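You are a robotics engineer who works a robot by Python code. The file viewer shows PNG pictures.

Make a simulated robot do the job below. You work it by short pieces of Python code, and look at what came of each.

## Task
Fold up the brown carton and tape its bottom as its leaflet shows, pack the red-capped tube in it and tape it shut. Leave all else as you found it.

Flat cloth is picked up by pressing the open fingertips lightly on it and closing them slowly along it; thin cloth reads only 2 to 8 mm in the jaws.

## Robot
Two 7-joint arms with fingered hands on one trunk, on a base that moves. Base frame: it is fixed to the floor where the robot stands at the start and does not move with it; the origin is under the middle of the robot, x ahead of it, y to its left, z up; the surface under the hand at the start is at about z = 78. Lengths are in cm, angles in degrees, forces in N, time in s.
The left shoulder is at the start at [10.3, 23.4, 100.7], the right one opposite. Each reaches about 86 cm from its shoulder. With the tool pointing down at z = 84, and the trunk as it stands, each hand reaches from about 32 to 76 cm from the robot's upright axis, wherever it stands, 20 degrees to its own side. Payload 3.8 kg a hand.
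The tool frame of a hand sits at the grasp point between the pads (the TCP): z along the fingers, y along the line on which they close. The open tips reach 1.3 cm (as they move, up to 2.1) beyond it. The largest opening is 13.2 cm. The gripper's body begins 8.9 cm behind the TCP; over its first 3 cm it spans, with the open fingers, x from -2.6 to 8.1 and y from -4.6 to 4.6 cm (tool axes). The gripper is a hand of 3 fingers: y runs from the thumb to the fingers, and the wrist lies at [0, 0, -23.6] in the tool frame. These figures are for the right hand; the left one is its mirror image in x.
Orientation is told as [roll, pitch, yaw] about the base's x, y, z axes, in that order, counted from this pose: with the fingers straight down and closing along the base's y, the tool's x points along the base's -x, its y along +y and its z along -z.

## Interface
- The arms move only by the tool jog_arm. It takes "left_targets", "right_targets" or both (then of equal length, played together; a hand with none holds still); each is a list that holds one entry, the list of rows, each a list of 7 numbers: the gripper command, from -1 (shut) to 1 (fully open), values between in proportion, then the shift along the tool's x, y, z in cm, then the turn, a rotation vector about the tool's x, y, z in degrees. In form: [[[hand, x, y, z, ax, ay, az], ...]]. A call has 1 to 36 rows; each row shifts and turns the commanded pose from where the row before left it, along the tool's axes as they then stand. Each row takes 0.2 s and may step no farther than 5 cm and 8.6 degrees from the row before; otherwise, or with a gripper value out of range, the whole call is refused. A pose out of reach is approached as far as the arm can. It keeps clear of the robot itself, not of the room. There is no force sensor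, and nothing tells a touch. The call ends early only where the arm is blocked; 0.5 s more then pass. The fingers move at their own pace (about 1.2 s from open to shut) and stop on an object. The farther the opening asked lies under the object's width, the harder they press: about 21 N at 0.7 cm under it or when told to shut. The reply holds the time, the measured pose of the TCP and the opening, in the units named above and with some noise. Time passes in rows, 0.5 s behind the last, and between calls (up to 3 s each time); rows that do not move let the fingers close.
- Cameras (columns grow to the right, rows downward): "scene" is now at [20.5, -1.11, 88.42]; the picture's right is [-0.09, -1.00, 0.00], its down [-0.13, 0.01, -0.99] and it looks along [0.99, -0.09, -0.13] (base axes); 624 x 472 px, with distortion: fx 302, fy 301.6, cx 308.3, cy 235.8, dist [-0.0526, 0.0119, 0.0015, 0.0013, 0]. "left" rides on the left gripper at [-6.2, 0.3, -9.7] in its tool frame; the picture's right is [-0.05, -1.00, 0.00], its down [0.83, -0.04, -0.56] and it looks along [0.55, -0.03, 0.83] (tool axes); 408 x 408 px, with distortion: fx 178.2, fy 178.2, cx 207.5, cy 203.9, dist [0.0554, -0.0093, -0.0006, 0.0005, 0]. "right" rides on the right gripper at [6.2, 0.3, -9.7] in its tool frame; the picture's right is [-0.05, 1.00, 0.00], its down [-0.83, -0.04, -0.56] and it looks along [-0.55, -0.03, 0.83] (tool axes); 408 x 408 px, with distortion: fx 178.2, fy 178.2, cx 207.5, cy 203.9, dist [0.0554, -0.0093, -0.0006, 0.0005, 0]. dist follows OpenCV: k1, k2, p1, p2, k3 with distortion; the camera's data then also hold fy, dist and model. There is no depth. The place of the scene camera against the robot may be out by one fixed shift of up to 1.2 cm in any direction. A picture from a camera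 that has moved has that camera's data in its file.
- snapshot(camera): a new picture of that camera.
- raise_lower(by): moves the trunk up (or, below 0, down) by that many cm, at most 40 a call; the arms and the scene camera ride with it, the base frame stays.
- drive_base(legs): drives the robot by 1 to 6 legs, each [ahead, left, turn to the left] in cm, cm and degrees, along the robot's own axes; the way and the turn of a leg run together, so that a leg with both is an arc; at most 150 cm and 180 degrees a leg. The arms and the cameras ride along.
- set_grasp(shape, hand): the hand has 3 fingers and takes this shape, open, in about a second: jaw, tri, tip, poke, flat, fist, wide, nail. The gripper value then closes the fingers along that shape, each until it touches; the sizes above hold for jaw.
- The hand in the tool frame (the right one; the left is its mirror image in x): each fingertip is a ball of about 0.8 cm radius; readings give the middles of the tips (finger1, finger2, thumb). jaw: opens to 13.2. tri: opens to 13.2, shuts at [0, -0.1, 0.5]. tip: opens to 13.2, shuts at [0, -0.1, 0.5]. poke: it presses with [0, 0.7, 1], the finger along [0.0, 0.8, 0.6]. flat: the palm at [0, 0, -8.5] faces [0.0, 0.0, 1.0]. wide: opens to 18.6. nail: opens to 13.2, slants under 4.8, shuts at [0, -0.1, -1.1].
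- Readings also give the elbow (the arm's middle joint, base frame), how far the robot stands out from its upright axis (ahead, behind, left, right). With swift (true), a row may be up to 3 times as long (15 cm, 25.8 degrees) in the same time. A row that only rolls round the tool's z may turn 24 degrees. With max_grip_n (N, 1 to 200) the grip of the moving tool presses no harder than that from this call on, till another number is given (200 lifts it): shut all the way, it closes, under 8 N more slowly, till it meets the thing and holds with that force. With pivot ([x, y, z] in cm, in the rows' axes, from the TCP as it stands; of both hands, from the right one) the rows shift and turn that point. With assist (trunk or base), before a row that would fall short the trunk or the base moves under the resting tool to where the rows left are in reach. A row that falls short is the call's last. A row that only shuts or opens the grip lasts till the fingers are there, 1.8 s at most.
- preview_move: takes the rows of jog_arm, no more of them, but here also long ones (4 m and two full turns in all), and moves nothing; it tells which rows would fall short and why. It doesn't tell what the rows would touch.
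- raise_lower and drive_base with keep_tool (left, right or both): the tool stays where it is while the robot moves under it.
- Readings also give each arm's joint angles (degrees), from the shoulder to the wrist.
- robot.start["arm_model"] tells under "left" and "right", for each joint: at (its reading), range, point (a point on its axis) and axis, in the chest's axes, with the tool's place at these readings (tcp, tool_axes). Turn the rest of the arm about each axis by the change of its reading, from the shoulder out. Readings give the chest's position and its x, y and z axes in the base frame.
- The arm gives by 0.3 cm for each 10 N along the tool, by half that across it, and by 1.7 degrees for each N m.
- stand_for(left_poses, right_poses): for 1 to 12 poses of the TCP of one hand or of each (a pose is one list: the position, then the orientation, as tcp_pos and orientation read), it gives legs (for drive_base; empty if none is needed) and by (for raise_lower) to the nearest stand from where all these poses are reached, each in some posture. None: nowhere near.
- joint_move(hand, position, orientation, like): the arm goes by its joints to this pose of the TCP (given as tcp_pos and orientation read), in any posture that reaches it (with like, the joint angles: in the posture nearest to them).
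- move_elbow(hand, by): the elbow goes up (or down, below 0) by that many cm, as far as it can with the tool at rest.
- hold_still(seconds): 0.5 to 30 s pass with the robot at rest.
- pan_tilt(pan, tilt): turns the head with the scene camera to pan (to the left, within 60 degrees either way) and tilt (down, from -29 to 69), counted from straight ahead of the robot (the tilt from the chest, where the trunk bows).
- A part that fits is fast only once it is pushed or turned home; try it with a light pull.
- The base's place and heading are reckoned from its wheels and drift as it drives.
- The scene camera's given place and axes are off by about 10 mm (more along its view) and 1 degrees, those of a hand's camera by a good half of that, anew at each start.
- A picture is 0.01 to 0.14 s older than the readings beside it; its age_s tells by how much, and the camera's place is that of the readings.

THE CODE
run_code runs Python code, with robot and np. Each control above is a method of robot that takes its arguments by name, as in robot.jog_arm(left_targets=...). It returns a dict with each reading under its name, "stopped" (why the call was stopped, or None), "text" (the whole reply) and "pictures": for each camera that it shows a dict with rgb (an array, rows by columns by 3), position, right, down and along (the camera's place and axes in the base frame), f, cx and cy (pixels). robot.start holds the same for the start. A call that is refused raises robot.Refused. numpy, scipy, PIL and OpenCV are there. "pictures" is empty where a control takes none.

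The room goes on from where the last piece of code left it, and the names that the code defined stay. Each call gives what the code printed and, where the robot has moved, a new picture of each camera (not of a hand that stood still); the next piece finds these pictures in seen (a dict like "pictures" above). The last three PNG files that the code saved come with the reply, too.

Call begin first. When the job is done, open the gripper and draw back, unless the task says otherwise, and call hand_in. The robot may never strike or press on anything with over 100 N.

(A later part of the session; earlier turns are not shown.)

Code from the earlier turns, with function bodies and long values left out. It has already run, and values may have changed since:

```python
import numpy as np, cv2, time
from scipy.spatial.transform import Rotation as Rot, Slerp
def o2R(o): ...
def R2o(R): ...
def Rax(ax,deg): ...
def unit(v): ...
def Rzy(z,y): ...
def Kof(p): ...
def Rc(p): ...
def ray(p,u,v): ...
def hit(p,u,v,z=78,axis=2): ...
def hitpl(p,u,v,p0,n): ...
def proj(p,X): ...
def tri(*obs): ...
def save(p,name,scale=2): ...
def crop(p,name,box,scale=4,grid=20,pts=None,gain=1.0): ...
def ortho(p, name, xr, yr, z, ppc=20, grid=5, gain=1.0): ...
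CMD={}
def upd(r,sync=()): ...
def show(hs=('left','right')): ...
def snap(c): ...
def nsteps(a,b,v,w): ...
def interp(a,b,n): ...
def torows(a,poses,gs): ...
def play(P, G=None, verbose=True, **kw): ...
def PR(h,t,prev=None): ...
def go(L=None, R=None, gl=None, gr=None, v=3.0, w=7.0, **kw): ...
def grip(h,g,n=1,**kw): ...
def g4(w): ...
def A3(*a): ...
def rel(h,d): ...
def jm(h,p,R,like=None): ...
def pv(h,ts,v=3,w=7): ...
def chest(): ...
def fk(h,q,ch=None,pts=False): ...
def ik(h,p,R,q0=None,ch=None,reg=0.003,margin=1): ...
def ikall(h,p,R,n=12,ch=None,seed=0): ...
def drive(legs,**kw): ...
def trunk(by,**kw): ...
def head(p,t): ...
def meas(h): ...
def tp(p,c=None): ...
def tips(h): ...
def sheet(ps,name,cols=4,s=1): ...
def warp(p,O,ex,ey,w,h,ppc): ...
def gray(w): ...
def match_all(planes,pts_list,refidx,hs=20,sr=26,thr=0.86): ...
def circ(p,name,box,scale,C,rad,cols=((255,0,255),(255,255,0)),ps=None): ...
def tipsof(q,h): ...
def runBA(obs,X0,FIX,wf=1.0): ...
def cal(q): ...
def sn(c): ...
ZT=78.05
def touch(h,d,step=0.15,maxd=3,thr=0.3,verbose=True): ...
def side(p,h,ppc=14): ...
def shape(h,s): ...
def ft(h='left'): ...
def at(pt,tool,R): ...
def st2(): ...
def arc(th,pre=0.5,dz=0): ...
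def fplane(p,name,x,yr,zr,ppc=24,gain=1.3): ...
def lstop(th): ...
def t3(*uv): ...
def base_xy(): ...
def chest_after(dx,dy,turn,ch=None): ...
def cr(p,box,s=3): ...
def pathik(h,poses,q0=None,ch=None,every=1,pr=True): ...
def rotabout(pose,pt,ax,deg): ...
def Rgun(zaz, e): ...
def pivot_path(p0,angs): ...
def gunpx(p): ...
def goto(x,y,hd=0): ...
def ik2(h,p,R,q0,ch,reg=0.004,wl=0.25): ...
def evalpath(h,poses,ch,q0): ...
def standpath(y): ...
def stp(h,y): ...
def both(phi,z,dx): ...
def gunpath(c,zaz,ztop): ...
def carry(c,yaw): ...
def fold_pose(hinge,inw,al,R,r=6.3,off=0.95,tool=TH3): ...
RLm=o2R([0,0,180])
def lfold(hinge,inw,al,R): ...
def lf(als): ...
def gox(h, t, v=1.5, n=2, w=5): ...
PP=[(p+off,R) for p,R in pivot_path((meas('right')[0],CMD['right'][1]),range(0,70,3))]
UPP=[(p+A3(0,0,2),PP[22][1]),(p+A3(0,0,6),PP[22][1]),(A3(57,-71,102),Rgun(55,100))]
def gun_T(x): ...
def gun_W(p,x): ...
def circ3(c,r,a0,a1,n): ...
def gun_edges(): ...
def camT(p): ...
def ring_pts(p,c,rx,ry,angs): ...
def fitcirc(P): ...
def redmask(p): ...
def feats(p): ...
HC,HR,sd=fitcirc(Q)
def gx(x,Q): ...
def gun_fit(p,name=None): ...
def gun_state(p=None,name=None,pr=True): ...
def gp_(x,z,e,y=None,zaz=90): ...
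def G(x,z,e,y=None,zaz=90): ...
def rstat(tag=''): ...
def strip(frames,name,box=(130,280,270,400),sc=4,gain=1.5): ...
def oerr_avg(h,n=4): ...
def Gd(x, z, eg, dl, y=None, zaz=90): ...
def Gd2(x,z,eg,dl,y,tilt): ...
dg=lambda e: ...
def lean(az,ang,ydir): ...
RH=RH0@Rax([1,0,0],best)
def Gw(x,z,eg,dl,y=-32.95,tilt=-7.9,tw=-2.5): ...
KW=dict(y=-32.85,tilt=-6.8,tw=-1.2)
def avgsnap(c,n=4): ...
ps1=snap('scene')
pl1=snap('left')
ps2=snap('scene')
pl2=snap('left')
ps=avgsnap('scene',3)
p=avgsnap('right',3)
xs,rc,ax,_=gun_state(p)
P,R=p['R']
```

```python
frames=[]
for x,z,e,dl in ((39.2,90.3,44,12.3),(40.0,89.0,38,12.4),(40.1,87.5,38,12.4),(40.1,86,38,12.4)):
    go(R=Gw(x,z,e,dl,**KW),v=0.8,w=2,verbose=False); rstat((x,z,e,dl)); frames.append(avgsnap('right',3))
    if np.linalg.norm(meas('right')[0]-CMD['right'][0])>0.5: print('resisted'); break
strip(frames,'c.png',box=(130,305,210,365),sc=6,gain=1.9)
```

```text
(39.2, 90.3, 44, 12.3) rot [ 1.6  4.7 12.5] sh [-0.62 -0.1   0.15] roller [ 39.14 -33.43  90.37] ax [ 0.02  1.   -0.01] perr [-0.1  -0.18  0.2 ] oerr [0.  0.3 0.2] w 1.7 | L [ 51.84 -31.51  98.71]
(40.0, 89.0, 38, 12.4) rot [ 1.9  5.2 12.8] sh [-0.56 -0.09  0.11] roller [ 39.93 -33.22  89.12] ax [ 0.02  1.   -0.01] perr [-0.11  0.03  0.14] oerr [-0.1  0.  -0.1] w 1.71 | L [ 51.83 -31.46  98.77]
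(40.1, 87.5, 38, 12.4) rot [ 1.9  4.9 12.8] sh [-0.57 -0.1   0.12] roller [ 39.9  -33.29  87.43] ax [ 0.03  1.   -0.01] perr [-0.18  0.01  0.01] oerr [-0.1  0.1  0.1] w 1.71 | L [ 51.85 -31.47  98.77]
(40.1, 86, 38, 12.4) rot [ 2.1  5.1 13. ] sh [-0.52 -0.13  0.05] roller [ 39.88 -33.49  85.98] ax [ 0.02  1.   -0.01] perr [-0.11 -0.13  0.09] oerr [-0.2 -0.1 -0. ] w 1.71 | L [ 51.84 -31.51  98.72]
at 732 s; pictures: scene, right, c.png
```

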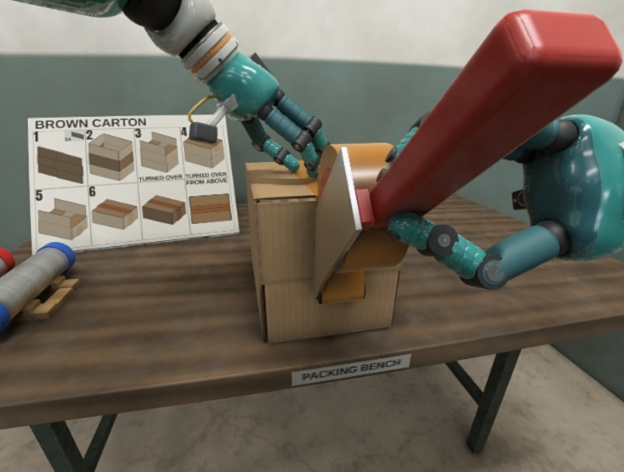

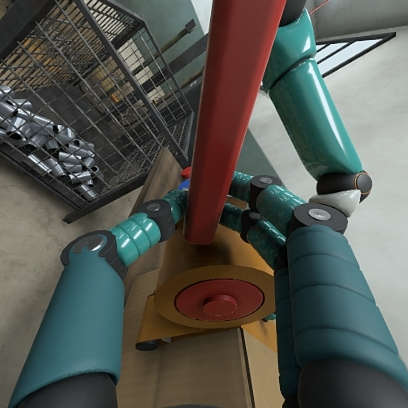

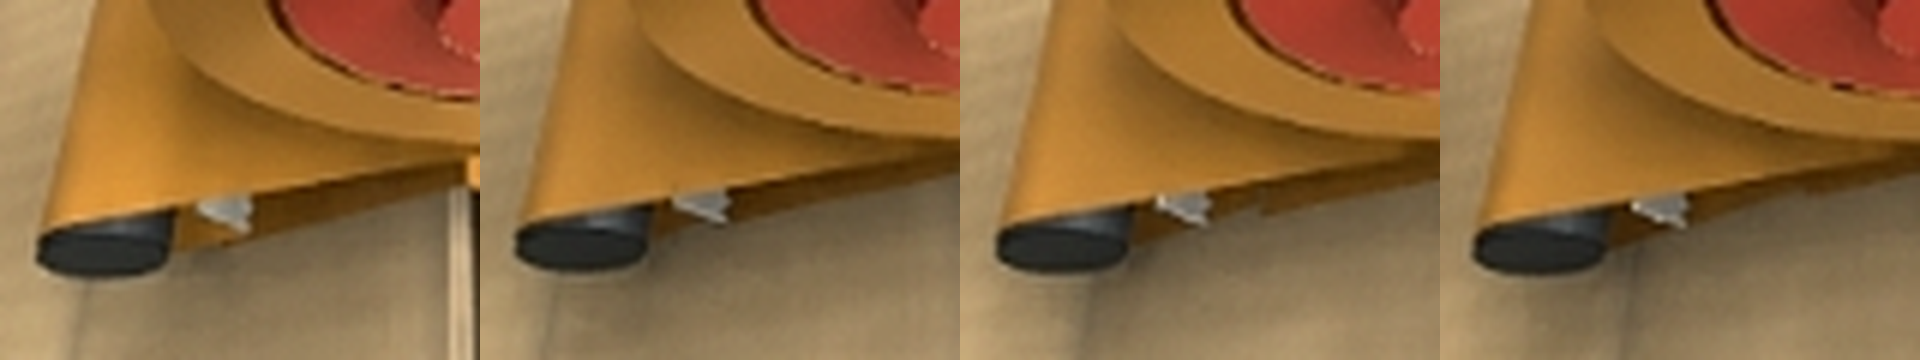

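```python
frames=[]
for x,z,e,dl in ((40.1,85.2,40,12.6),(40.15,85.0,42,12.6),(40.15,85,43.5,12.6)):
    go(R=Gw(x,z,e,dl,**KW),v=0.5,w=1,verbose=False); rstat((x,z,e,dl)); frames.append(avgsnap('right',3))
    if np.linalg.norm(meas('right')[0]-CMD['right'][0])>0.38: print('resisted'); break
strip(frames,'c.png',box=(130,305,220,365),sc=7,gain=1.9)
```

```text
(40.1, 85.2, 40, 12.6) rot [ 1.8  4.6 12.9] sh [-0.64 -0.1   0.16] roller [ 39.99 -33.4   85.15] ax [ 0.03  1.   -0.02] perr [-0.2   0.04  0.03] oerr [ 0.2 -0.   0. ] w 1.71 | L [ 51.83 -31.47  98.77]
(40.15, 85.0, 42, 12.6) rot [ 1.8  4.6 13. ] sh [-0.61 -0.12  0.15] roller [ 39.92 -33.39  85.16] ax [ 0.03  1.   -0.02] perr [-0.29 -0.    0.25] oerr [-0.1  0.1 -0.1] w 1.71 | L [ 51.66 -31.59  98.76]
resisted
at 734 s; pictures: scene, right, c.png
```

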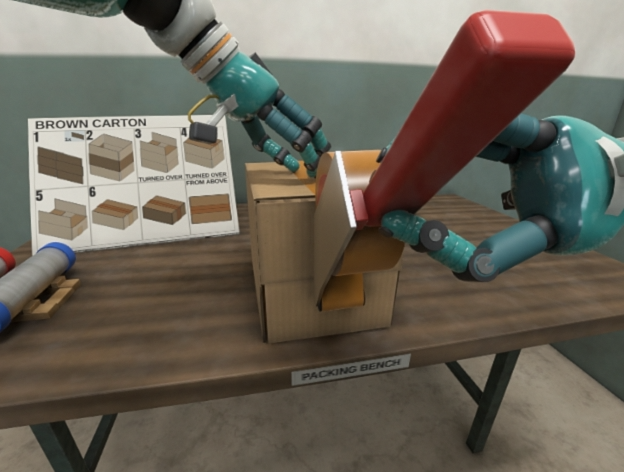

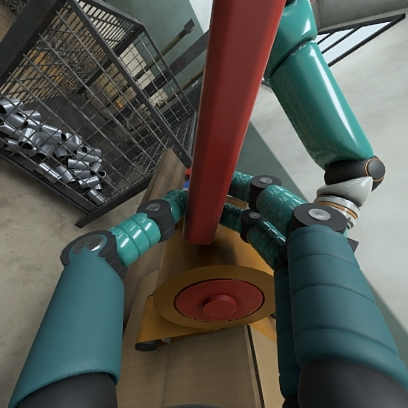

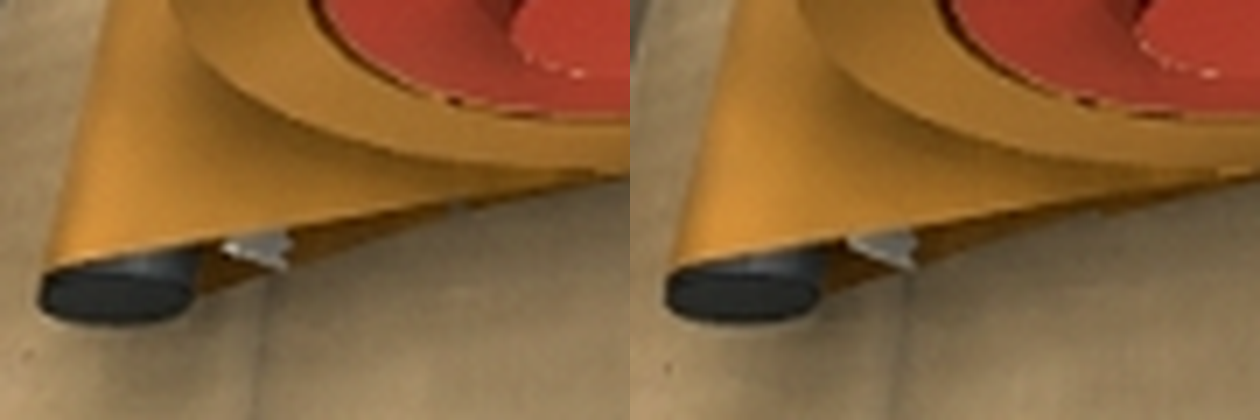

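```python
go(R=[Gw(39.9,85.3,38,12.6,**KW),Gw(40.0,91.2,38,12.6,**KW)],v=1.0,w=2,verbose=False); rstat('up')
frames=[]
for x,z,e,dl in ((40.6,91.3,40,12.6),(40.9,91.3,44,13),(40.9,91.3,48,13.5),(40.9,91.3,51,14.5)):
    go(R=Gw(x,z,e,dl,**KW),v=0.4,w=1,verbose=False); rstat((x,z,e,dl)); frames.append(avgsnap('right',3))
    if np.linalg.norm(meas('right')[0]-CMD['right'][0])>0.45: print('resisted'); break
strip(frames,'c.png',box=(125,305,205,365),sc=6,gain=1.9)
```

```text
up rot [ 1.4  4.8 12.9] sh [-0.64 -0.09  0.17] roller [ 40.05 -33.27  91.35] ax [ 0.03  1.   -0.01] perr [-0.03 -0.04  0.22] oerr [-0.   0.2  0.1] w 1.71 | L [ 51.77 -31.56  98.8 ]
(40.6, 91.3, 40, 12.6) rot [ 1.4  5.3 13.3] sh [-0.53 -0.1   0.08] roller [ 40.34 -33.28  91.24] ax [ 0.02  1.   -0.  ] perr [-0.11 -0.16  0.09] oerr [0.  0.2 0.2] w 1.7 | L [ 51.79 -31.56  98.81]
(40.9, 91.3, 44, 13) rot [ 2.2  5.9 14.6] sh [-0.44 -0.13  0.  ] roller [ 40.22 -33.07  91.09] ax [ 0.    1.   -0.01] perr [-0.26 -0.04  0.05] oerr [-0.   0.4 -0.1] w 1.69 | L [ 51.76 -31.57  98.81]
(40.9, 91.3, 48, 13.5) rot [ 2.5  6.5 15.5] sh [-0.35 -0.18 -0.09] roller [ 40.13 -33.2   91.13] ax [-0.01  1.   -0.01] perr [-0.03 -0.2   0.18] oerr [0.2 0.2 0.3] w 1.68 | L [ 51.75 -31.57  98.81]
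(40.9, 91.3, 51, 14.5) rot [ 2.5  6.3 16.5] sh [-0.26 -0.2  -0.16] roller [ 39.87 -33.25  91.01] ax [-0.  1. -0.] perr [-0.18 -0.2  -0.01] oerr [-0.   0.3  0.4] w 1.68 | L [ 51.75 -31.57  98.81]
at 741 s; pictures: scene, right, c.png
```

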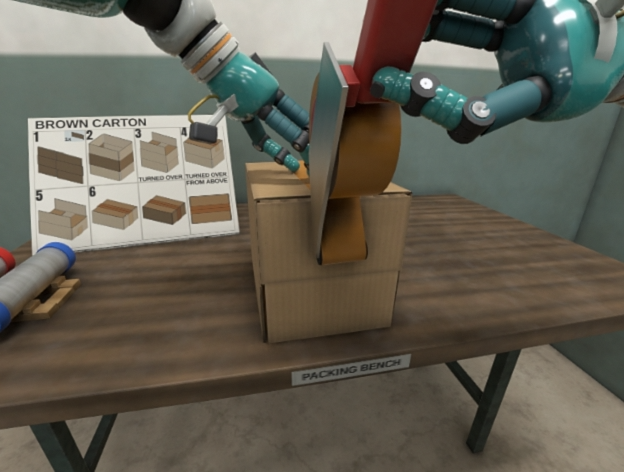

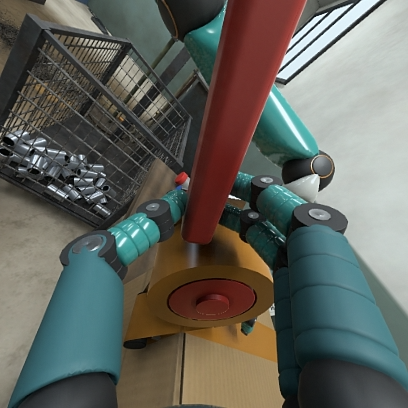

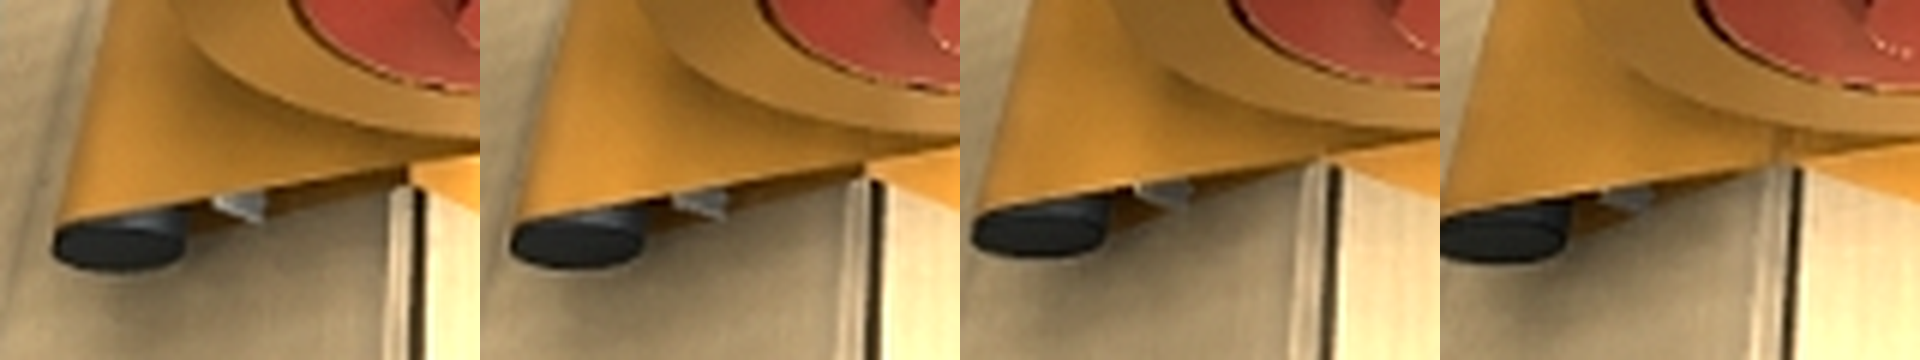

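```python
go(R=[Gw(40.3,91.3,49,13.5,**KW),Gw(38.0,91.3,45,13.5,**KW)],v=0.8,w=2,verbose=False); rstat('off')
p=avgsnap('right',3); crop(p,'c.png',(120,300,220,370),10,grid=0,gain=1.8)
```

```text
off rot [ 2.6  5.6 13.8] sh [-0.42 -0.14 -0.01] roller [ 37.73 -33.37  91.26] ax [ 0.01  1.   -0.02] perr [-0.13 -0.12 -0.01] oerr [0.  0.1 0.1] w 1.68 | L [ 51.76 -31.57  98.81]
at 743 s; pictures: scene, right, c.png
```

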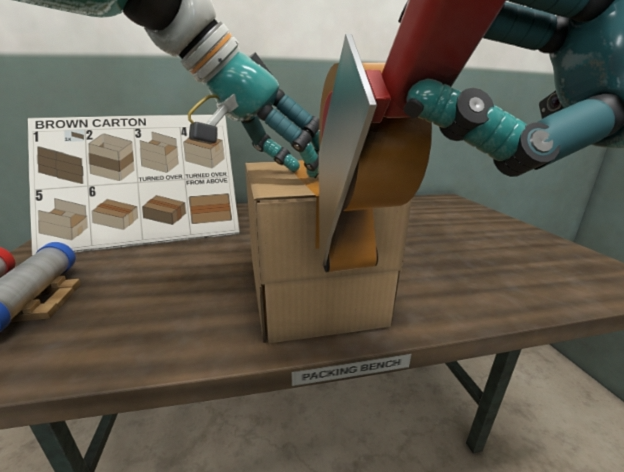

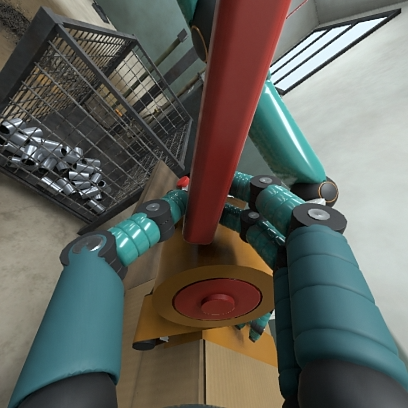

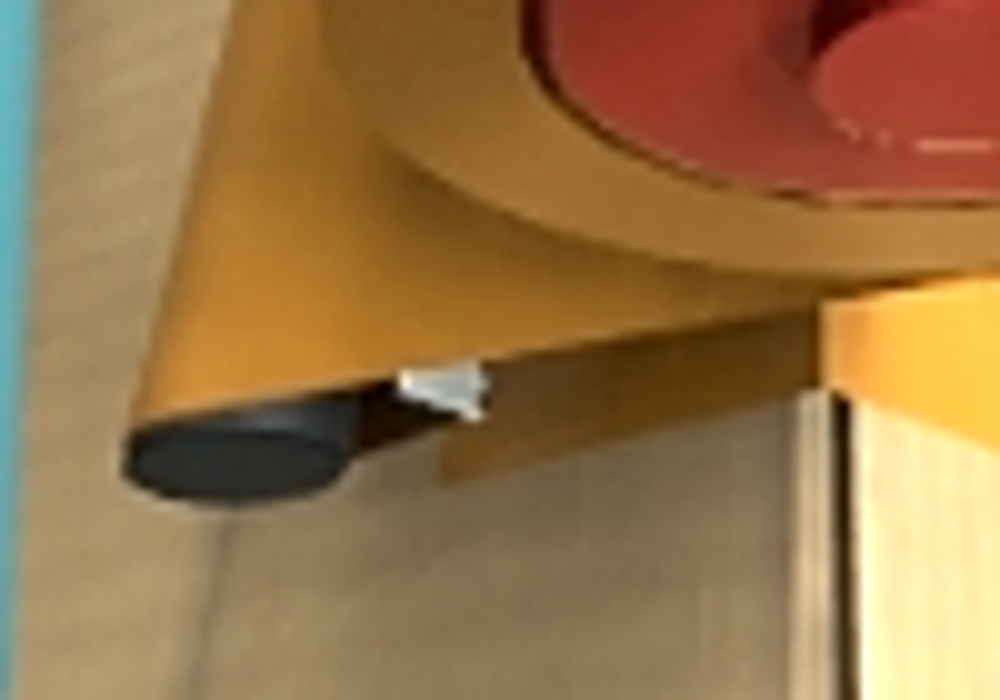

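```python
def Gy(x,y,z,eg,dl,zaz=90):
    p,R=Gw(0,0,eg,dl,y=0,tilt=-4,tw=0); M=Rax([0,0,1],zaz-90); return (A3(x,y,z)+M@p,M@R)
go(R=[Gy(35.5,-33.2,92,47,13.5),Gy(35,-40,96,58,13,85),Gy(36,-52,99,75,12,72),Gy(38,-60,100,95,11,58)],v=2,w=3.5); rstat()
go(L=rel('left',A3(0,0,2)),v=0.5,verbose=False)
go(L=[(A3(50,-24,106),RH),(A3(44,-12,110),RH)],v=2.5,w=4)
ps=avgsnap('scene',3); crop(ps,'a.png',(220,130,450,360),5,grid=0,gain=1.2)
pl=snap('left'); crop(pl,'b.png',(0,0,408,408),2.5,grid=0)
```

```text
R p [ 42.07 -62.53 118.57] z [ 0.53  0.84 -0.07] y [ 0.84 -0.53  0.1 ] w 1.65 err [ 0.03 -0.01  0.13] [-0.2  0.1  0.1] q [8.4, 69.6, 36.6, 84.1, 136.5, -71.1, 26.5]
 rot [ 4.   4.9 10.7] sh [-0.59 -0.13  0.07] roller [ 37.85 -60.    99.7 ] ax [0.47 0.88 0.01] perr [ 0.03 -0.01  0.13] oerr [ 0.1 -0.2  0. ] w 1.65 | L [ 51.77 -31.58  98.8 ]
L p [ 43.96 -12.05 110.11] z [ 0.17 -0.64 -0.75] y [-0.88 -0.44  0.17] w 3.5 err [-0.04 -0.05  0.11] [-0.   0.1 -0.3] q [89.2, 46.1, -49.6, 77.9, 107.6, -74.7, -110.2]
at 753 s; pictures: scene, right, left, a.png, b.png
```

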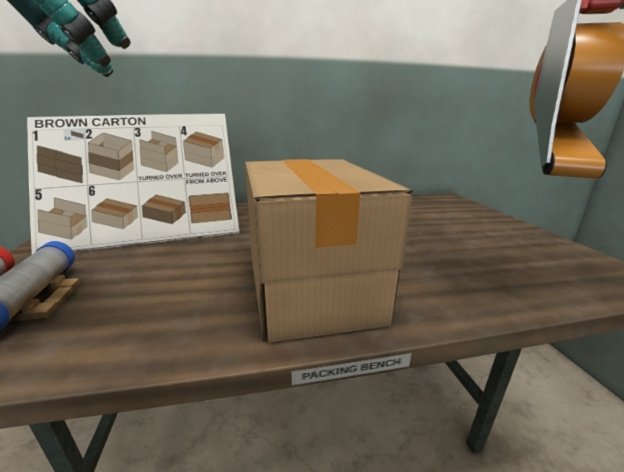

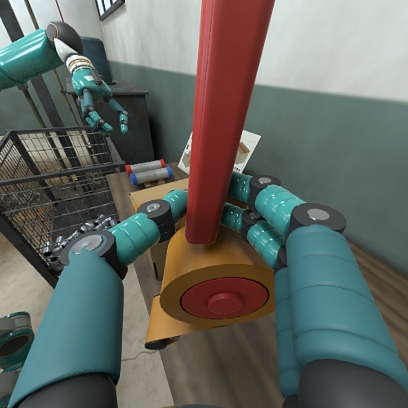

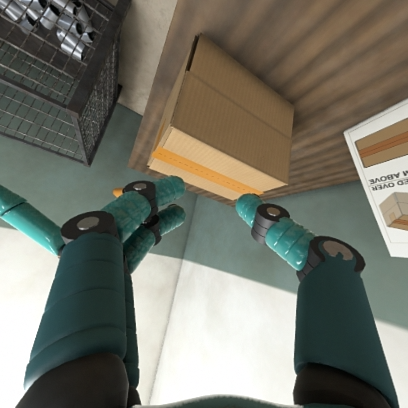

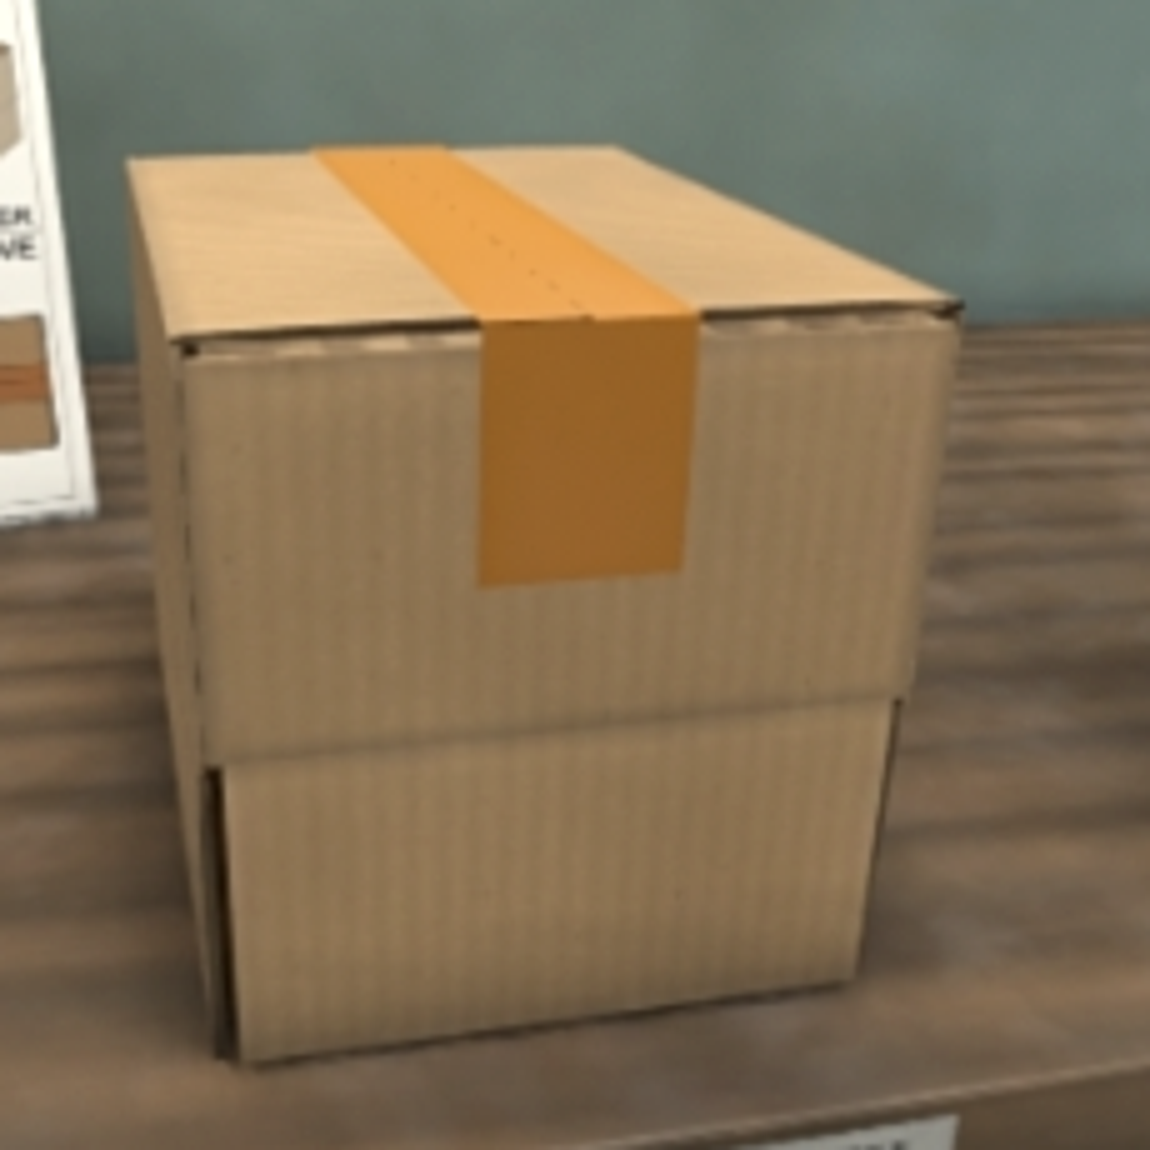

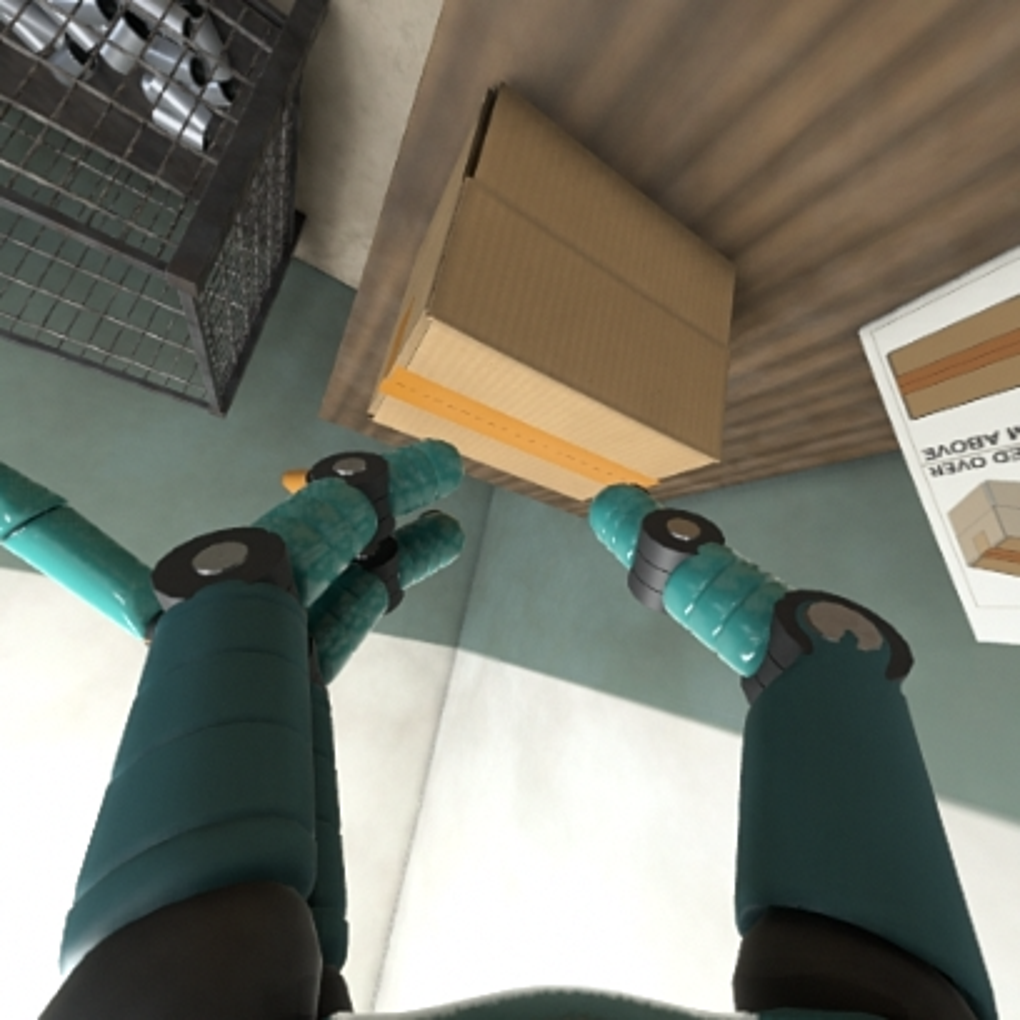

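```python
go(L=(A3(36,-2,112),Rax([1,0,0],-25)@RLm),v=3,w=6)
goto(7.8,-37,0.3); head(-35,35)
xs,rc,ax,p=gun_state()
for i in (0,5,10,15,20,22): print(i,PP[i][0].round(1),R2o(PP[i][1]).round(0))
Dz=Rax([0,0,1],-11.5)
PP2=[(a,b@Dz) for a,b in PP]; UP2=[(a,b@Dz) for a,b in UPP]
seq=[(A3(56,-74,112),Rgun(55,100)@Dz),UP2[2],UP2[1],UP2[0]]
pathik('right',seq+PP2[20::-1],every=4); pv('right',seq)
```

```text
L p [ 35.8   -2.02 112.14] z [ 0.   -0.42 -0.91] y [ 0.   -0.91  0.42] w 3.5 err [-0.2  -0.02  0.14] [-0.   0.   0.1] q [96.7, 59.9, -57.1, 84.7, 116.2, -91.8, -48.4]
None [] [3.72, -37.98, -5.8] [56.7, 28.0, 48.6, 71.9]
(array([  7.73, -37.37,   0.  ]), 0.2999999999999998)
gun rot [ 2.9  5.4 10.2] sh [-0.65 -0.17  0.12] res 0.36 roller [ 50.25 -81.98  99.55] axis [0.63 0.78 0.02]
0 [ 62.8 -65.5  80.8] [  -0.   -0. -166.]
5 [ 62.1 -66.6  84.1] [ -10.   11. -167.]
10 [ 60.9 -68.3  87. ] [ -21.   22. -170.]
15 [ 59.3 -70.6  89.2] [ -34.   32. -176.]
20 [ 57.5 -73.3  90.6] [-49.  40. 175.]
22 [ 56.8 -74.4  90.9] [-56.  43. 170.]
0 [ 56. -74. 112.] z [0.57 0.82 0.  ] [ 12.  59.  23.  97. 134. -61.  27.] 0.0 elb [ 15. -90. 101.]
4 [ 57.5 -73.3  90.6] z [ 0.49  0.72 -0.5 ] [ 15.  66.  -3.  90. 118. -56.  53.] 0.0 elb [ 16. -91. 104.]
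8 [ 59.  -71.1  89.5] z [ 0.42  0.62 -0.67] [ 25.  70. -15.  93. 106. -56.  68.] 0.0 elb [ 20. -91. 106.]
12 [ 60.3 -69.2  87.9] z [ 0.33  0.49 -0.81] [ 37.  69. -25.  93.  94. -62.  82.] 0.0 elb [ 24. -90. 107.]
16 [ 61.4 -67.6  85.9] z [ 0.23  0.34 -0.91] [ 48.  64. -35.  90.  84. -71.  91.] 0.0 elb [ 28. -87. 107.]
20 [ 62.2 -66.3  83.5] z [ 0.11  0.17 -0.98] [ 57.  58. -43.  84.  76. -80.  95.] 0.0 elb [ 33. -84. 107.]
24 [ 62.8 -65.5  80.8] z [-0.  0. -1.] [ 64.  50. -51.  74.  71. -87.  97.] 0.0 elb [ 36. -79. 107.]
every row is in reach
right fingertips at the last pose, as now bent (base frame): [[51.5, -79.9, 92.4], [49.7, -79.5, 90.7], [48.7, -77.4, 93.2]]
at 760 s; pictures: scene, right, left
```

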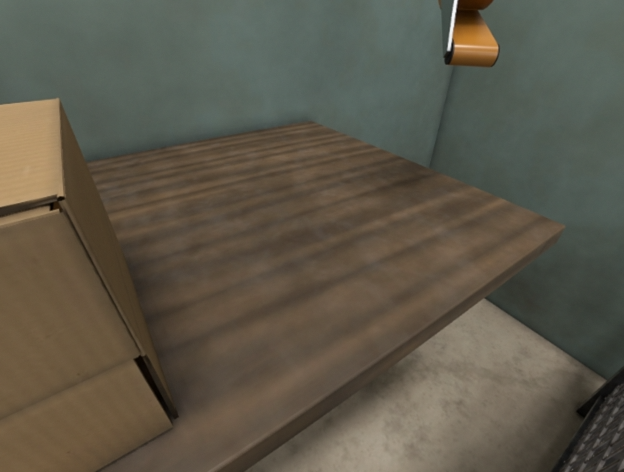

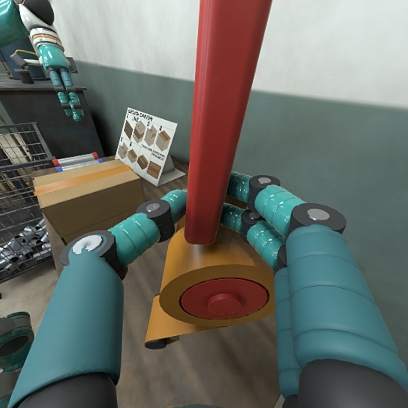

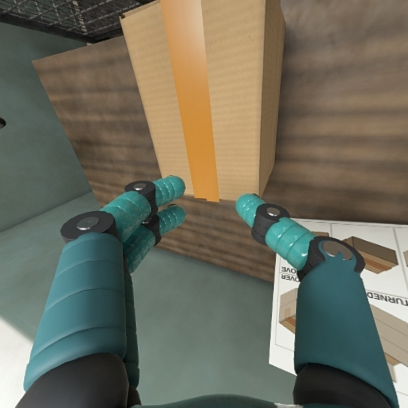

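```python
go(R=seq,v=2,w=4); go(R=(PP2[20][0]+A3(0,0,0.3),PP2[20][1]),v=0.6,w=2); rstat()
ps=snap('scene'); crop(ps,'a.png',(200,60,560,330),3,grid=0)
```

```text
R p [ 57.59 -73.25  92.57] z [ 0.52  0.75 -0.4 ] y [ 0.59 -0.66 -0.46] w 1.78 err [ 0.06  0.01 -0.02] [ 0.2  0.  -0.3] q [13.1, 64.2, -0.5, 89.4, 123.9, -56.0, 49.1]
R p [ 57.84 -73.12  91.48] z [ 0.49  0.72 -0.49] y [ 0.57 -0.69 -0.44] w 1.78 err [0.31 0.15 0.59] [ 0.3 -0.4 -0.1] q [15.4, 67.1, -4.5, 90.0, 120.2, -55.3, 53.2]
 rot [4.1 8.6 9.6] sh [-0.59 -0.21  0.13] roller [ 43.32 -67.97  79.44] ax [ 0.55  0.76 -0.34] perr [0.31 0.15 0.59] oerr [ 0.1  0.5 -0.1] w 1.78 | L [ 57.43 -24.6  112.05]
at 766 s; pictures: scene, right, a.png
```

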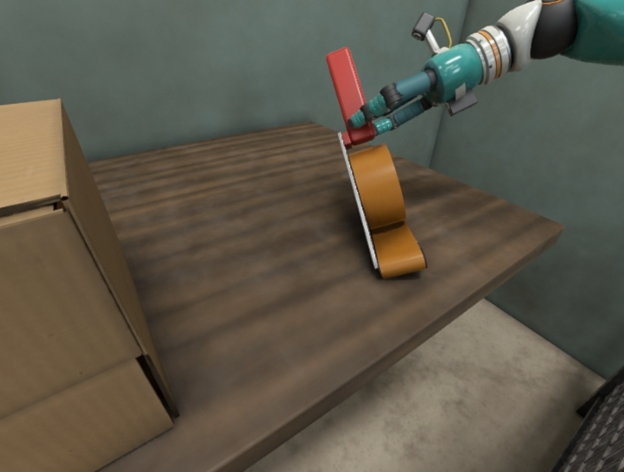

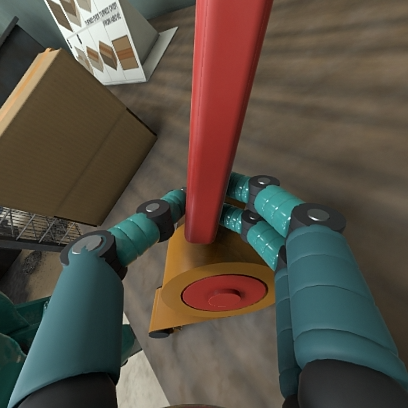

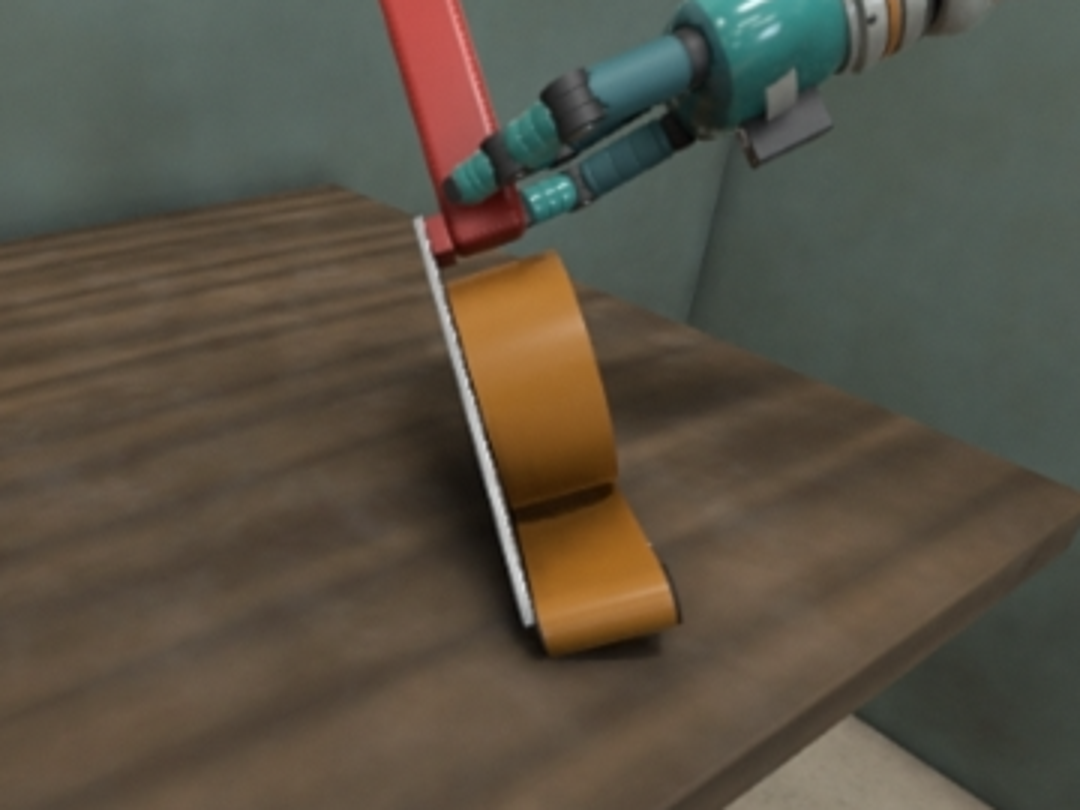

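```python
def PPo(i,o): return (PP2[i][0]+A3(0,0,o),PP2[i][1])
go(R=PPo(20,0.85),v=0.5,verbose=False); rstat(20)
off=0.85
for i0 in (17,14,11,8,5,2,0):
    idx=list(range(i0+2 if i0 else 1,i0-1,-1))
    go(R=[PPo(i,off) for i in idx],v=1.0,w=3,verbose=False); rstat((i0,round(off,2)))
    e=(meas('right')[0]-CMD['right'][0])[2]
    off=float(np.clip(off+(0.25 if e>0.35 else -0.12 if e<0.15 else 0),0.2,1.2))
ps=snap('scene'); crop(ps,'a.png',(200,100,560,370),3,grid=0)
```

```text
20 rot [4.1 9.2 9.3] sh [-0.66 -0.2   0.17] roller [ 43.27 -67.87  79.28] ax [ 0.56  0.76 -0.34] perr [0.19 0.17 0.04] oerr [0.1 0.3 0.1] w 1.77 | L [ 57.56 -24.75 112.  ]
(17, 0.85) rot [3.4 7.5 9.7] sh [-0.62 -0.19  0.15] roller [ 43.01 -67.98  79.84] ax [ 0.51  0.7  -0.51] perr [0.15 0.14 0.18] oerr [-0.   0.3  0.4] w 1.75 | L [ 57.55 -24.71 112.05]
(14, 0.85) rot [3.2 5.2 9.7] sh [-0.59 -0.2   0.08] roller [ 42.57 -68.46  80.25] ax [ 0.42  0.61 -0.67] perr [-0.01  0.1  -0.06] oerr [ 0.1 -0.1  0.2] w 1.75 | L [ 57.43 -24.62 112.19]
(11, 0.73) rot [2.9 3.6 9.6] sh [-0.6  -0.18  0.1 ] roller [ 42.66 -68.45  80.77] ax [ 0.33  0.51 -0.8 ] perr [0.1  0.06 0.02] oerr [-0.1 -0.4  0.7] w 1.75 | L [ 57.46 -24.59 112.22]
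(8, 0.61) rot [3.4 2.2 9.5] sh [-0.55 -0.15  0.08] roller [ 42.72 -68.49  81.04] ax [ 0.23  0.41 -0.88] perr [-0.01  0.04 -0.04] oerr [ 0.3 -0.1  0.2] w 1.79 | L [ 57.53 -24.65 112.11]
(5, 0.49) rot [3.6 1.7 9.4] sh [-0.54 -0.14  0.06] roller [ 43.04 -68.29  81.16] ax [ 0.14  0.28 -0.95] perr [ 0.07 -0.03 -0.03] oerr [-0.3 -0.3  0.2] w 1.79 | L [ 57.52 -24.67 112.11]
(2, 0.37) rot [2.1 0.9 9.4] sh [-0.5  -0.13  0.02] roller [ 43.39 -67.95  81.17] ax [ 0.05  0.13 -0.99] perr [ 0.11 -0.05 -0.12] oerr [ 0.  -0.2  0.2] w 1.79 | L [ 57.53 -24.65 112.09]
(0, 0.25) rot [0.3 0.4 8.9] sh [-0.46 -0.13 -0.01] roller [ 43.52 -67.69  81.16] ax [ 0.  0. -1.] perr [0.   0.05 0.11] oerr [-0.4 -0.   0.2] w 1.72 | L [ 57.42 -24.67 112.1 ]
at 773 s; pictures: scene, right, a.png
```

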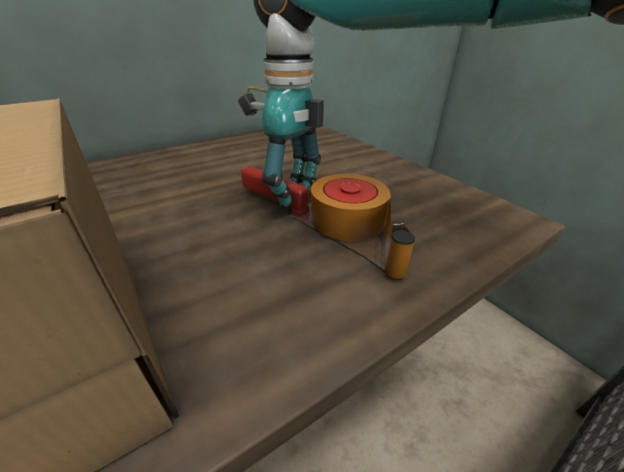

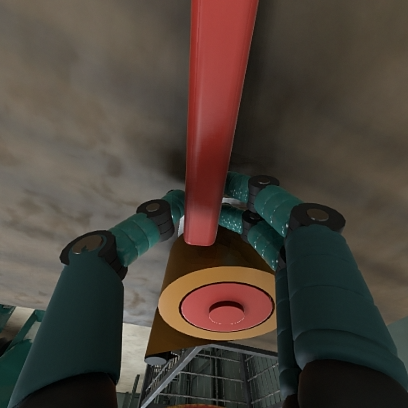

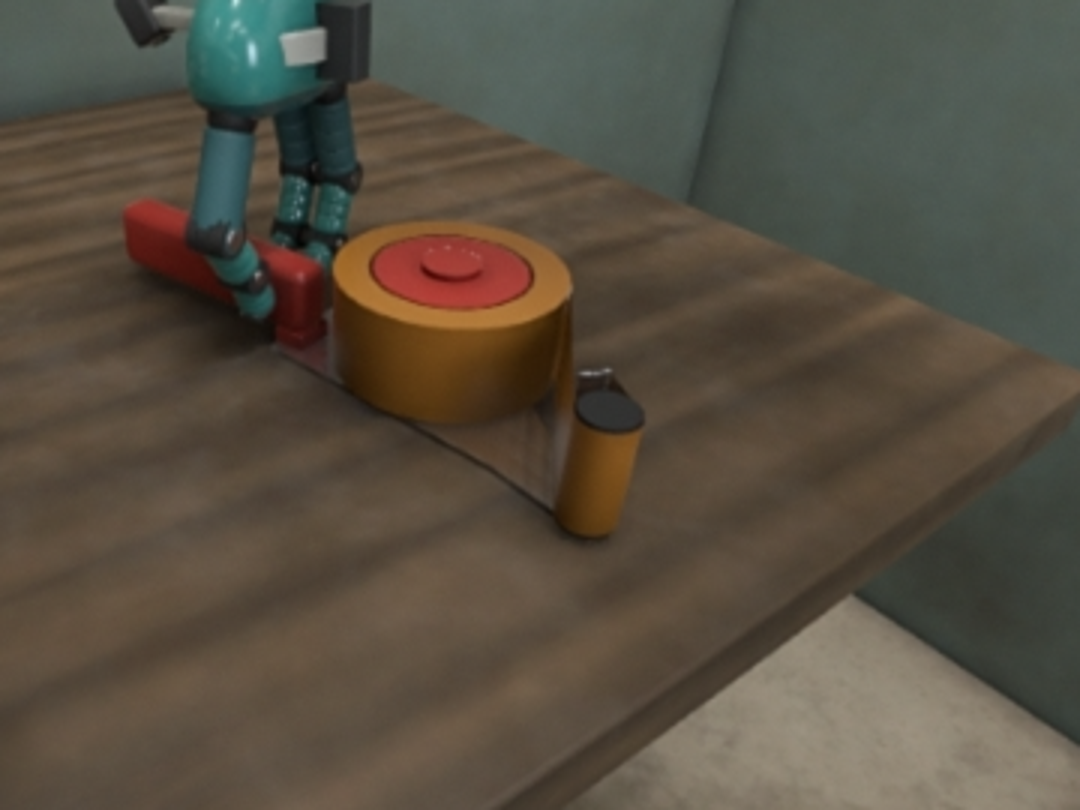

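```python
grip('right',g4(4.5)); upd(robot.hold_still(seconds=0.6))
xs,rc,ax,p=gun_state(); P,R=p['R']
PARK2=dict(roller=rc.copy(),grip=P+R@gx(xs,A3(0,0,0)),R=R@Rot.from_rotvec(xs[:3]).as_matrix(),base=base_xy())
print(PARK2['grip'],R2o(PARK2['R']))
go(R=rel('right',A3(0,0,5)),v=1.5); go(R=rel('right',A3(-6,3,14)),v=3)
go(L=(A3(48,-8,110),Rax([1,0,0],-20)@RLm),v=3,w=5)
ps=snap('scene'); PARK2['pic']=ps
# reach check for the flip
def Rflip(a): return Rzy(A3(1,0,0),A3(0,1,0))@Rax([0,0,1],a)
print(Rflip(0).round(2))
for h,(bx,by) in (('right',(-22,-15)),('right',(-26,-12)),('right',(-22,-22)),('left',(-24,-50))):
    b,h0=base_xy(); ch=chest_after(bx-b[0],by-b[1],-h0)
    for sgn in (1,-1):
        a0=0 if h=='right' else 180
        poses=[(A3(44.5,-33.1,90.5),Rflip(a0))]+[(A3(44.5,-33.1,97),Rflip(a0+sgn*a)) for a in range(0,181,30)]+[(A3(44.5,-33.1,84.5),Rflip(a0+sgn*180))]
        res=[]
        for q0 in ([20,30,0,80,90,-40,-100],[20,30,0,80,-90,40,100],[20,30,0,80,0,-40,100],[20,30,0,80,0,-40,-100],[20,30,0,80,130,40,100],[20,30,0,80,-130,40,-100],[20,30,0,80,130,-40,130],[20,30,0,80,-130,-40,-130]):
            q,e=ik(h,*poses[0],q0,ch)
            if e<0.3:
                we,wm,j,Q=evalpath(h,poses,ch,q); res.append((we,-wm,j,Q[0].round().tolist(),Q[-1].round().tolist()))
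        res.sort(key=lambda r:(r[0]>0.2,r[1])); print(h,bx,by,sgn,res[0] if res else None)
```

```text
R p [ 62.8  -65.38  81.12] z [-0. -0. -1.] y [ 0.43 -0.9   0.  ] w 4.51 err [0.04 0.14 0.02] [-0.3 -0.2 -0.1] q [65.0, 50.4, -53.4, 73.9, 72.2, -86.0, 97.7]
gun rot [-0.2  0.4  9. ] sh [-0.49 -0.15 -0.14] res 0.24 roller [ 43.52 -67.61  80.91] axis [ 0.01 -0.   -1.  ]
[ 62.29 -65.46  81.26] [   0.26    0.29 -163.39]
R p [ 62.82 -65.33  85.97] z [-0.01  0.   -1.  ] y [ 0.43 -0.9  -0.01] w 4.56 err [ 0.06  0.18 -0.13] [ 0.1  0.1 -0.1] q [67.8, 53.0, -51.0, 77.3, 74.9, -91.4, 99.0]
R p [ 56.83 -62.53 100.05] z [-0.01  0.   -1.  ] y [ 0.43 -0.9  -0.01] w 4.56 err [ 0.07 -0.01 -0.05] [ 0.1  0.1 -0.1] q [78.1, 63.4, -49.0, 97.1, 89.0, -103.1, 114.3]
L p [ 47.94  -7.98 110.16] z [-0.   -0.35 -0.94] y [-0.   -0.94  0.35] w 3.5 err [-0.06  0.02  0.16] [-0.3  0.1 -0.2] q [81.7, 92.7, -51.3, 107.2, 122.3, -88.9, -51.3]
[[ 0.  0.  1.]
 [ 0.  1.  0.]
 [-1.  0.  0.]]
right -22 -15 1 (0.01, -14, 24, [44.0, 38.0, -52.0, 89.0, -46.0, -51.0, 9.0], [27.0, -9.0, 10.0, 77.0, -19.0, -1.0, 98.0])
right -22 -15 -1 (0.0, -31, 24, [44.0, 38.0, -52.0, 89.0, -46.0, -51.0, 9.0], [75.0, 38.0, -109.0, 78.0, -31.0, -73.0, -131.0])
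right -26 -12 1 (0.0, -20, 24, [48.0, 38.0, -51.0, 80.0, -48.0, -44.0, 15.0], [34.0, -3.0, 12.0, 67.0, -10.0, 2.0, 94.0])
right -26 -12 -1 (0.0, -36, 24, [48.0, 38.0, -51.0, 80.0, -48.0, -44.0, 15.0], [76.0, 37.0, -111.0, 68.0, -32.0, -66.0, -124.0])
right -22 -22 1 (0.02, -2, 30, [29.0, -20.0, 11.0, 84.0, -24.0, -8.0, -88.0], [30.0, -21.0, 17.0, 73.0, -27.0, 4.0, 93.0])
right -22 -22 -1 (0.0, -31, 23, [48.0, 29.0, -56.0, 85.0, -46.0, -56.0, 7.0], [79.0, 28.0, -113.0, 74.0, -23.0, -77.0, -132.0])
left -24 -50 1 (0.0, -33, 24, [47.0, 35.0, -53.0, 84.0, -46.0, -49.0, 11.0], [77.0, 34.0, -111.0, 73.0, -28.0, -71.0, -128.0])
left -24 -50 -1 (0.01, -13, 25, [47.0, 35.0, -53.0, 84.0, -46.0, -49.0, 11.0], [31.0, -10.0, 13.0, 71.0, -22.0, 1.0, 99.0])
at 780 s; pictures: scene, right, left
```

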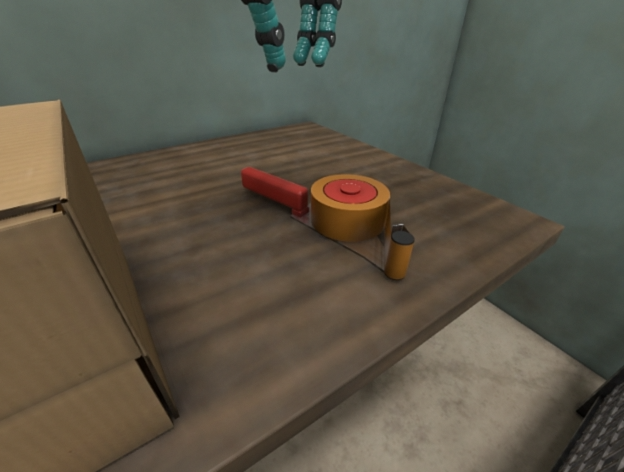

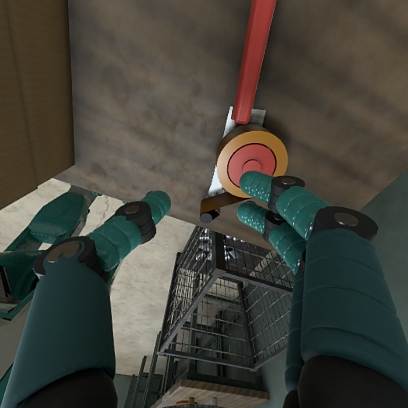

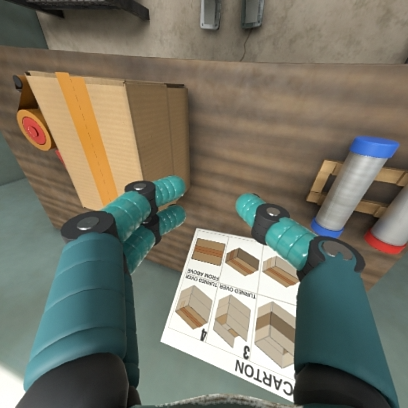

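```python
Rv=Rzy(unit(A3(np.sin(np.radians(22)),0.12,-np.cos(np.radians(22)))),A3(0.1,-1,0))
t=[(A3(68,-55,103),Rv),(A3(75,-42,103),Rv)]
pv('right',t); go(R=t,gr=g4(10),v=3,w=5)
p=avgsnap('right',3); crop(p,'c.png',(0,100,408,408),3,grid=0,gain=1.2)
fplane(p,'b.png',66.0,(-44,-22),(78,99),ppc=36,gain=1.6)
```

```text
every row is in reach
right fingertips at the last pose, as now bent (base frame): [[71.6, -52.7, 102.7], [69.3, -52.6, 101.8], [70.3, -46.4, 102.8]]
R p [ 75.19 -41.79 102.75] z [ 0.37  0.12 -0.92] y [ 0.13 -0.99 -0.07] w 9.85 err [ 0.19  0.21 -0.25] [-0.1  0.1 -0. ] q [94.8, 28.8, -53.7, 57.6, 66.7, -83.8, 128.8]
at 782 s; pictures: scene, right, c.png, b.png
```

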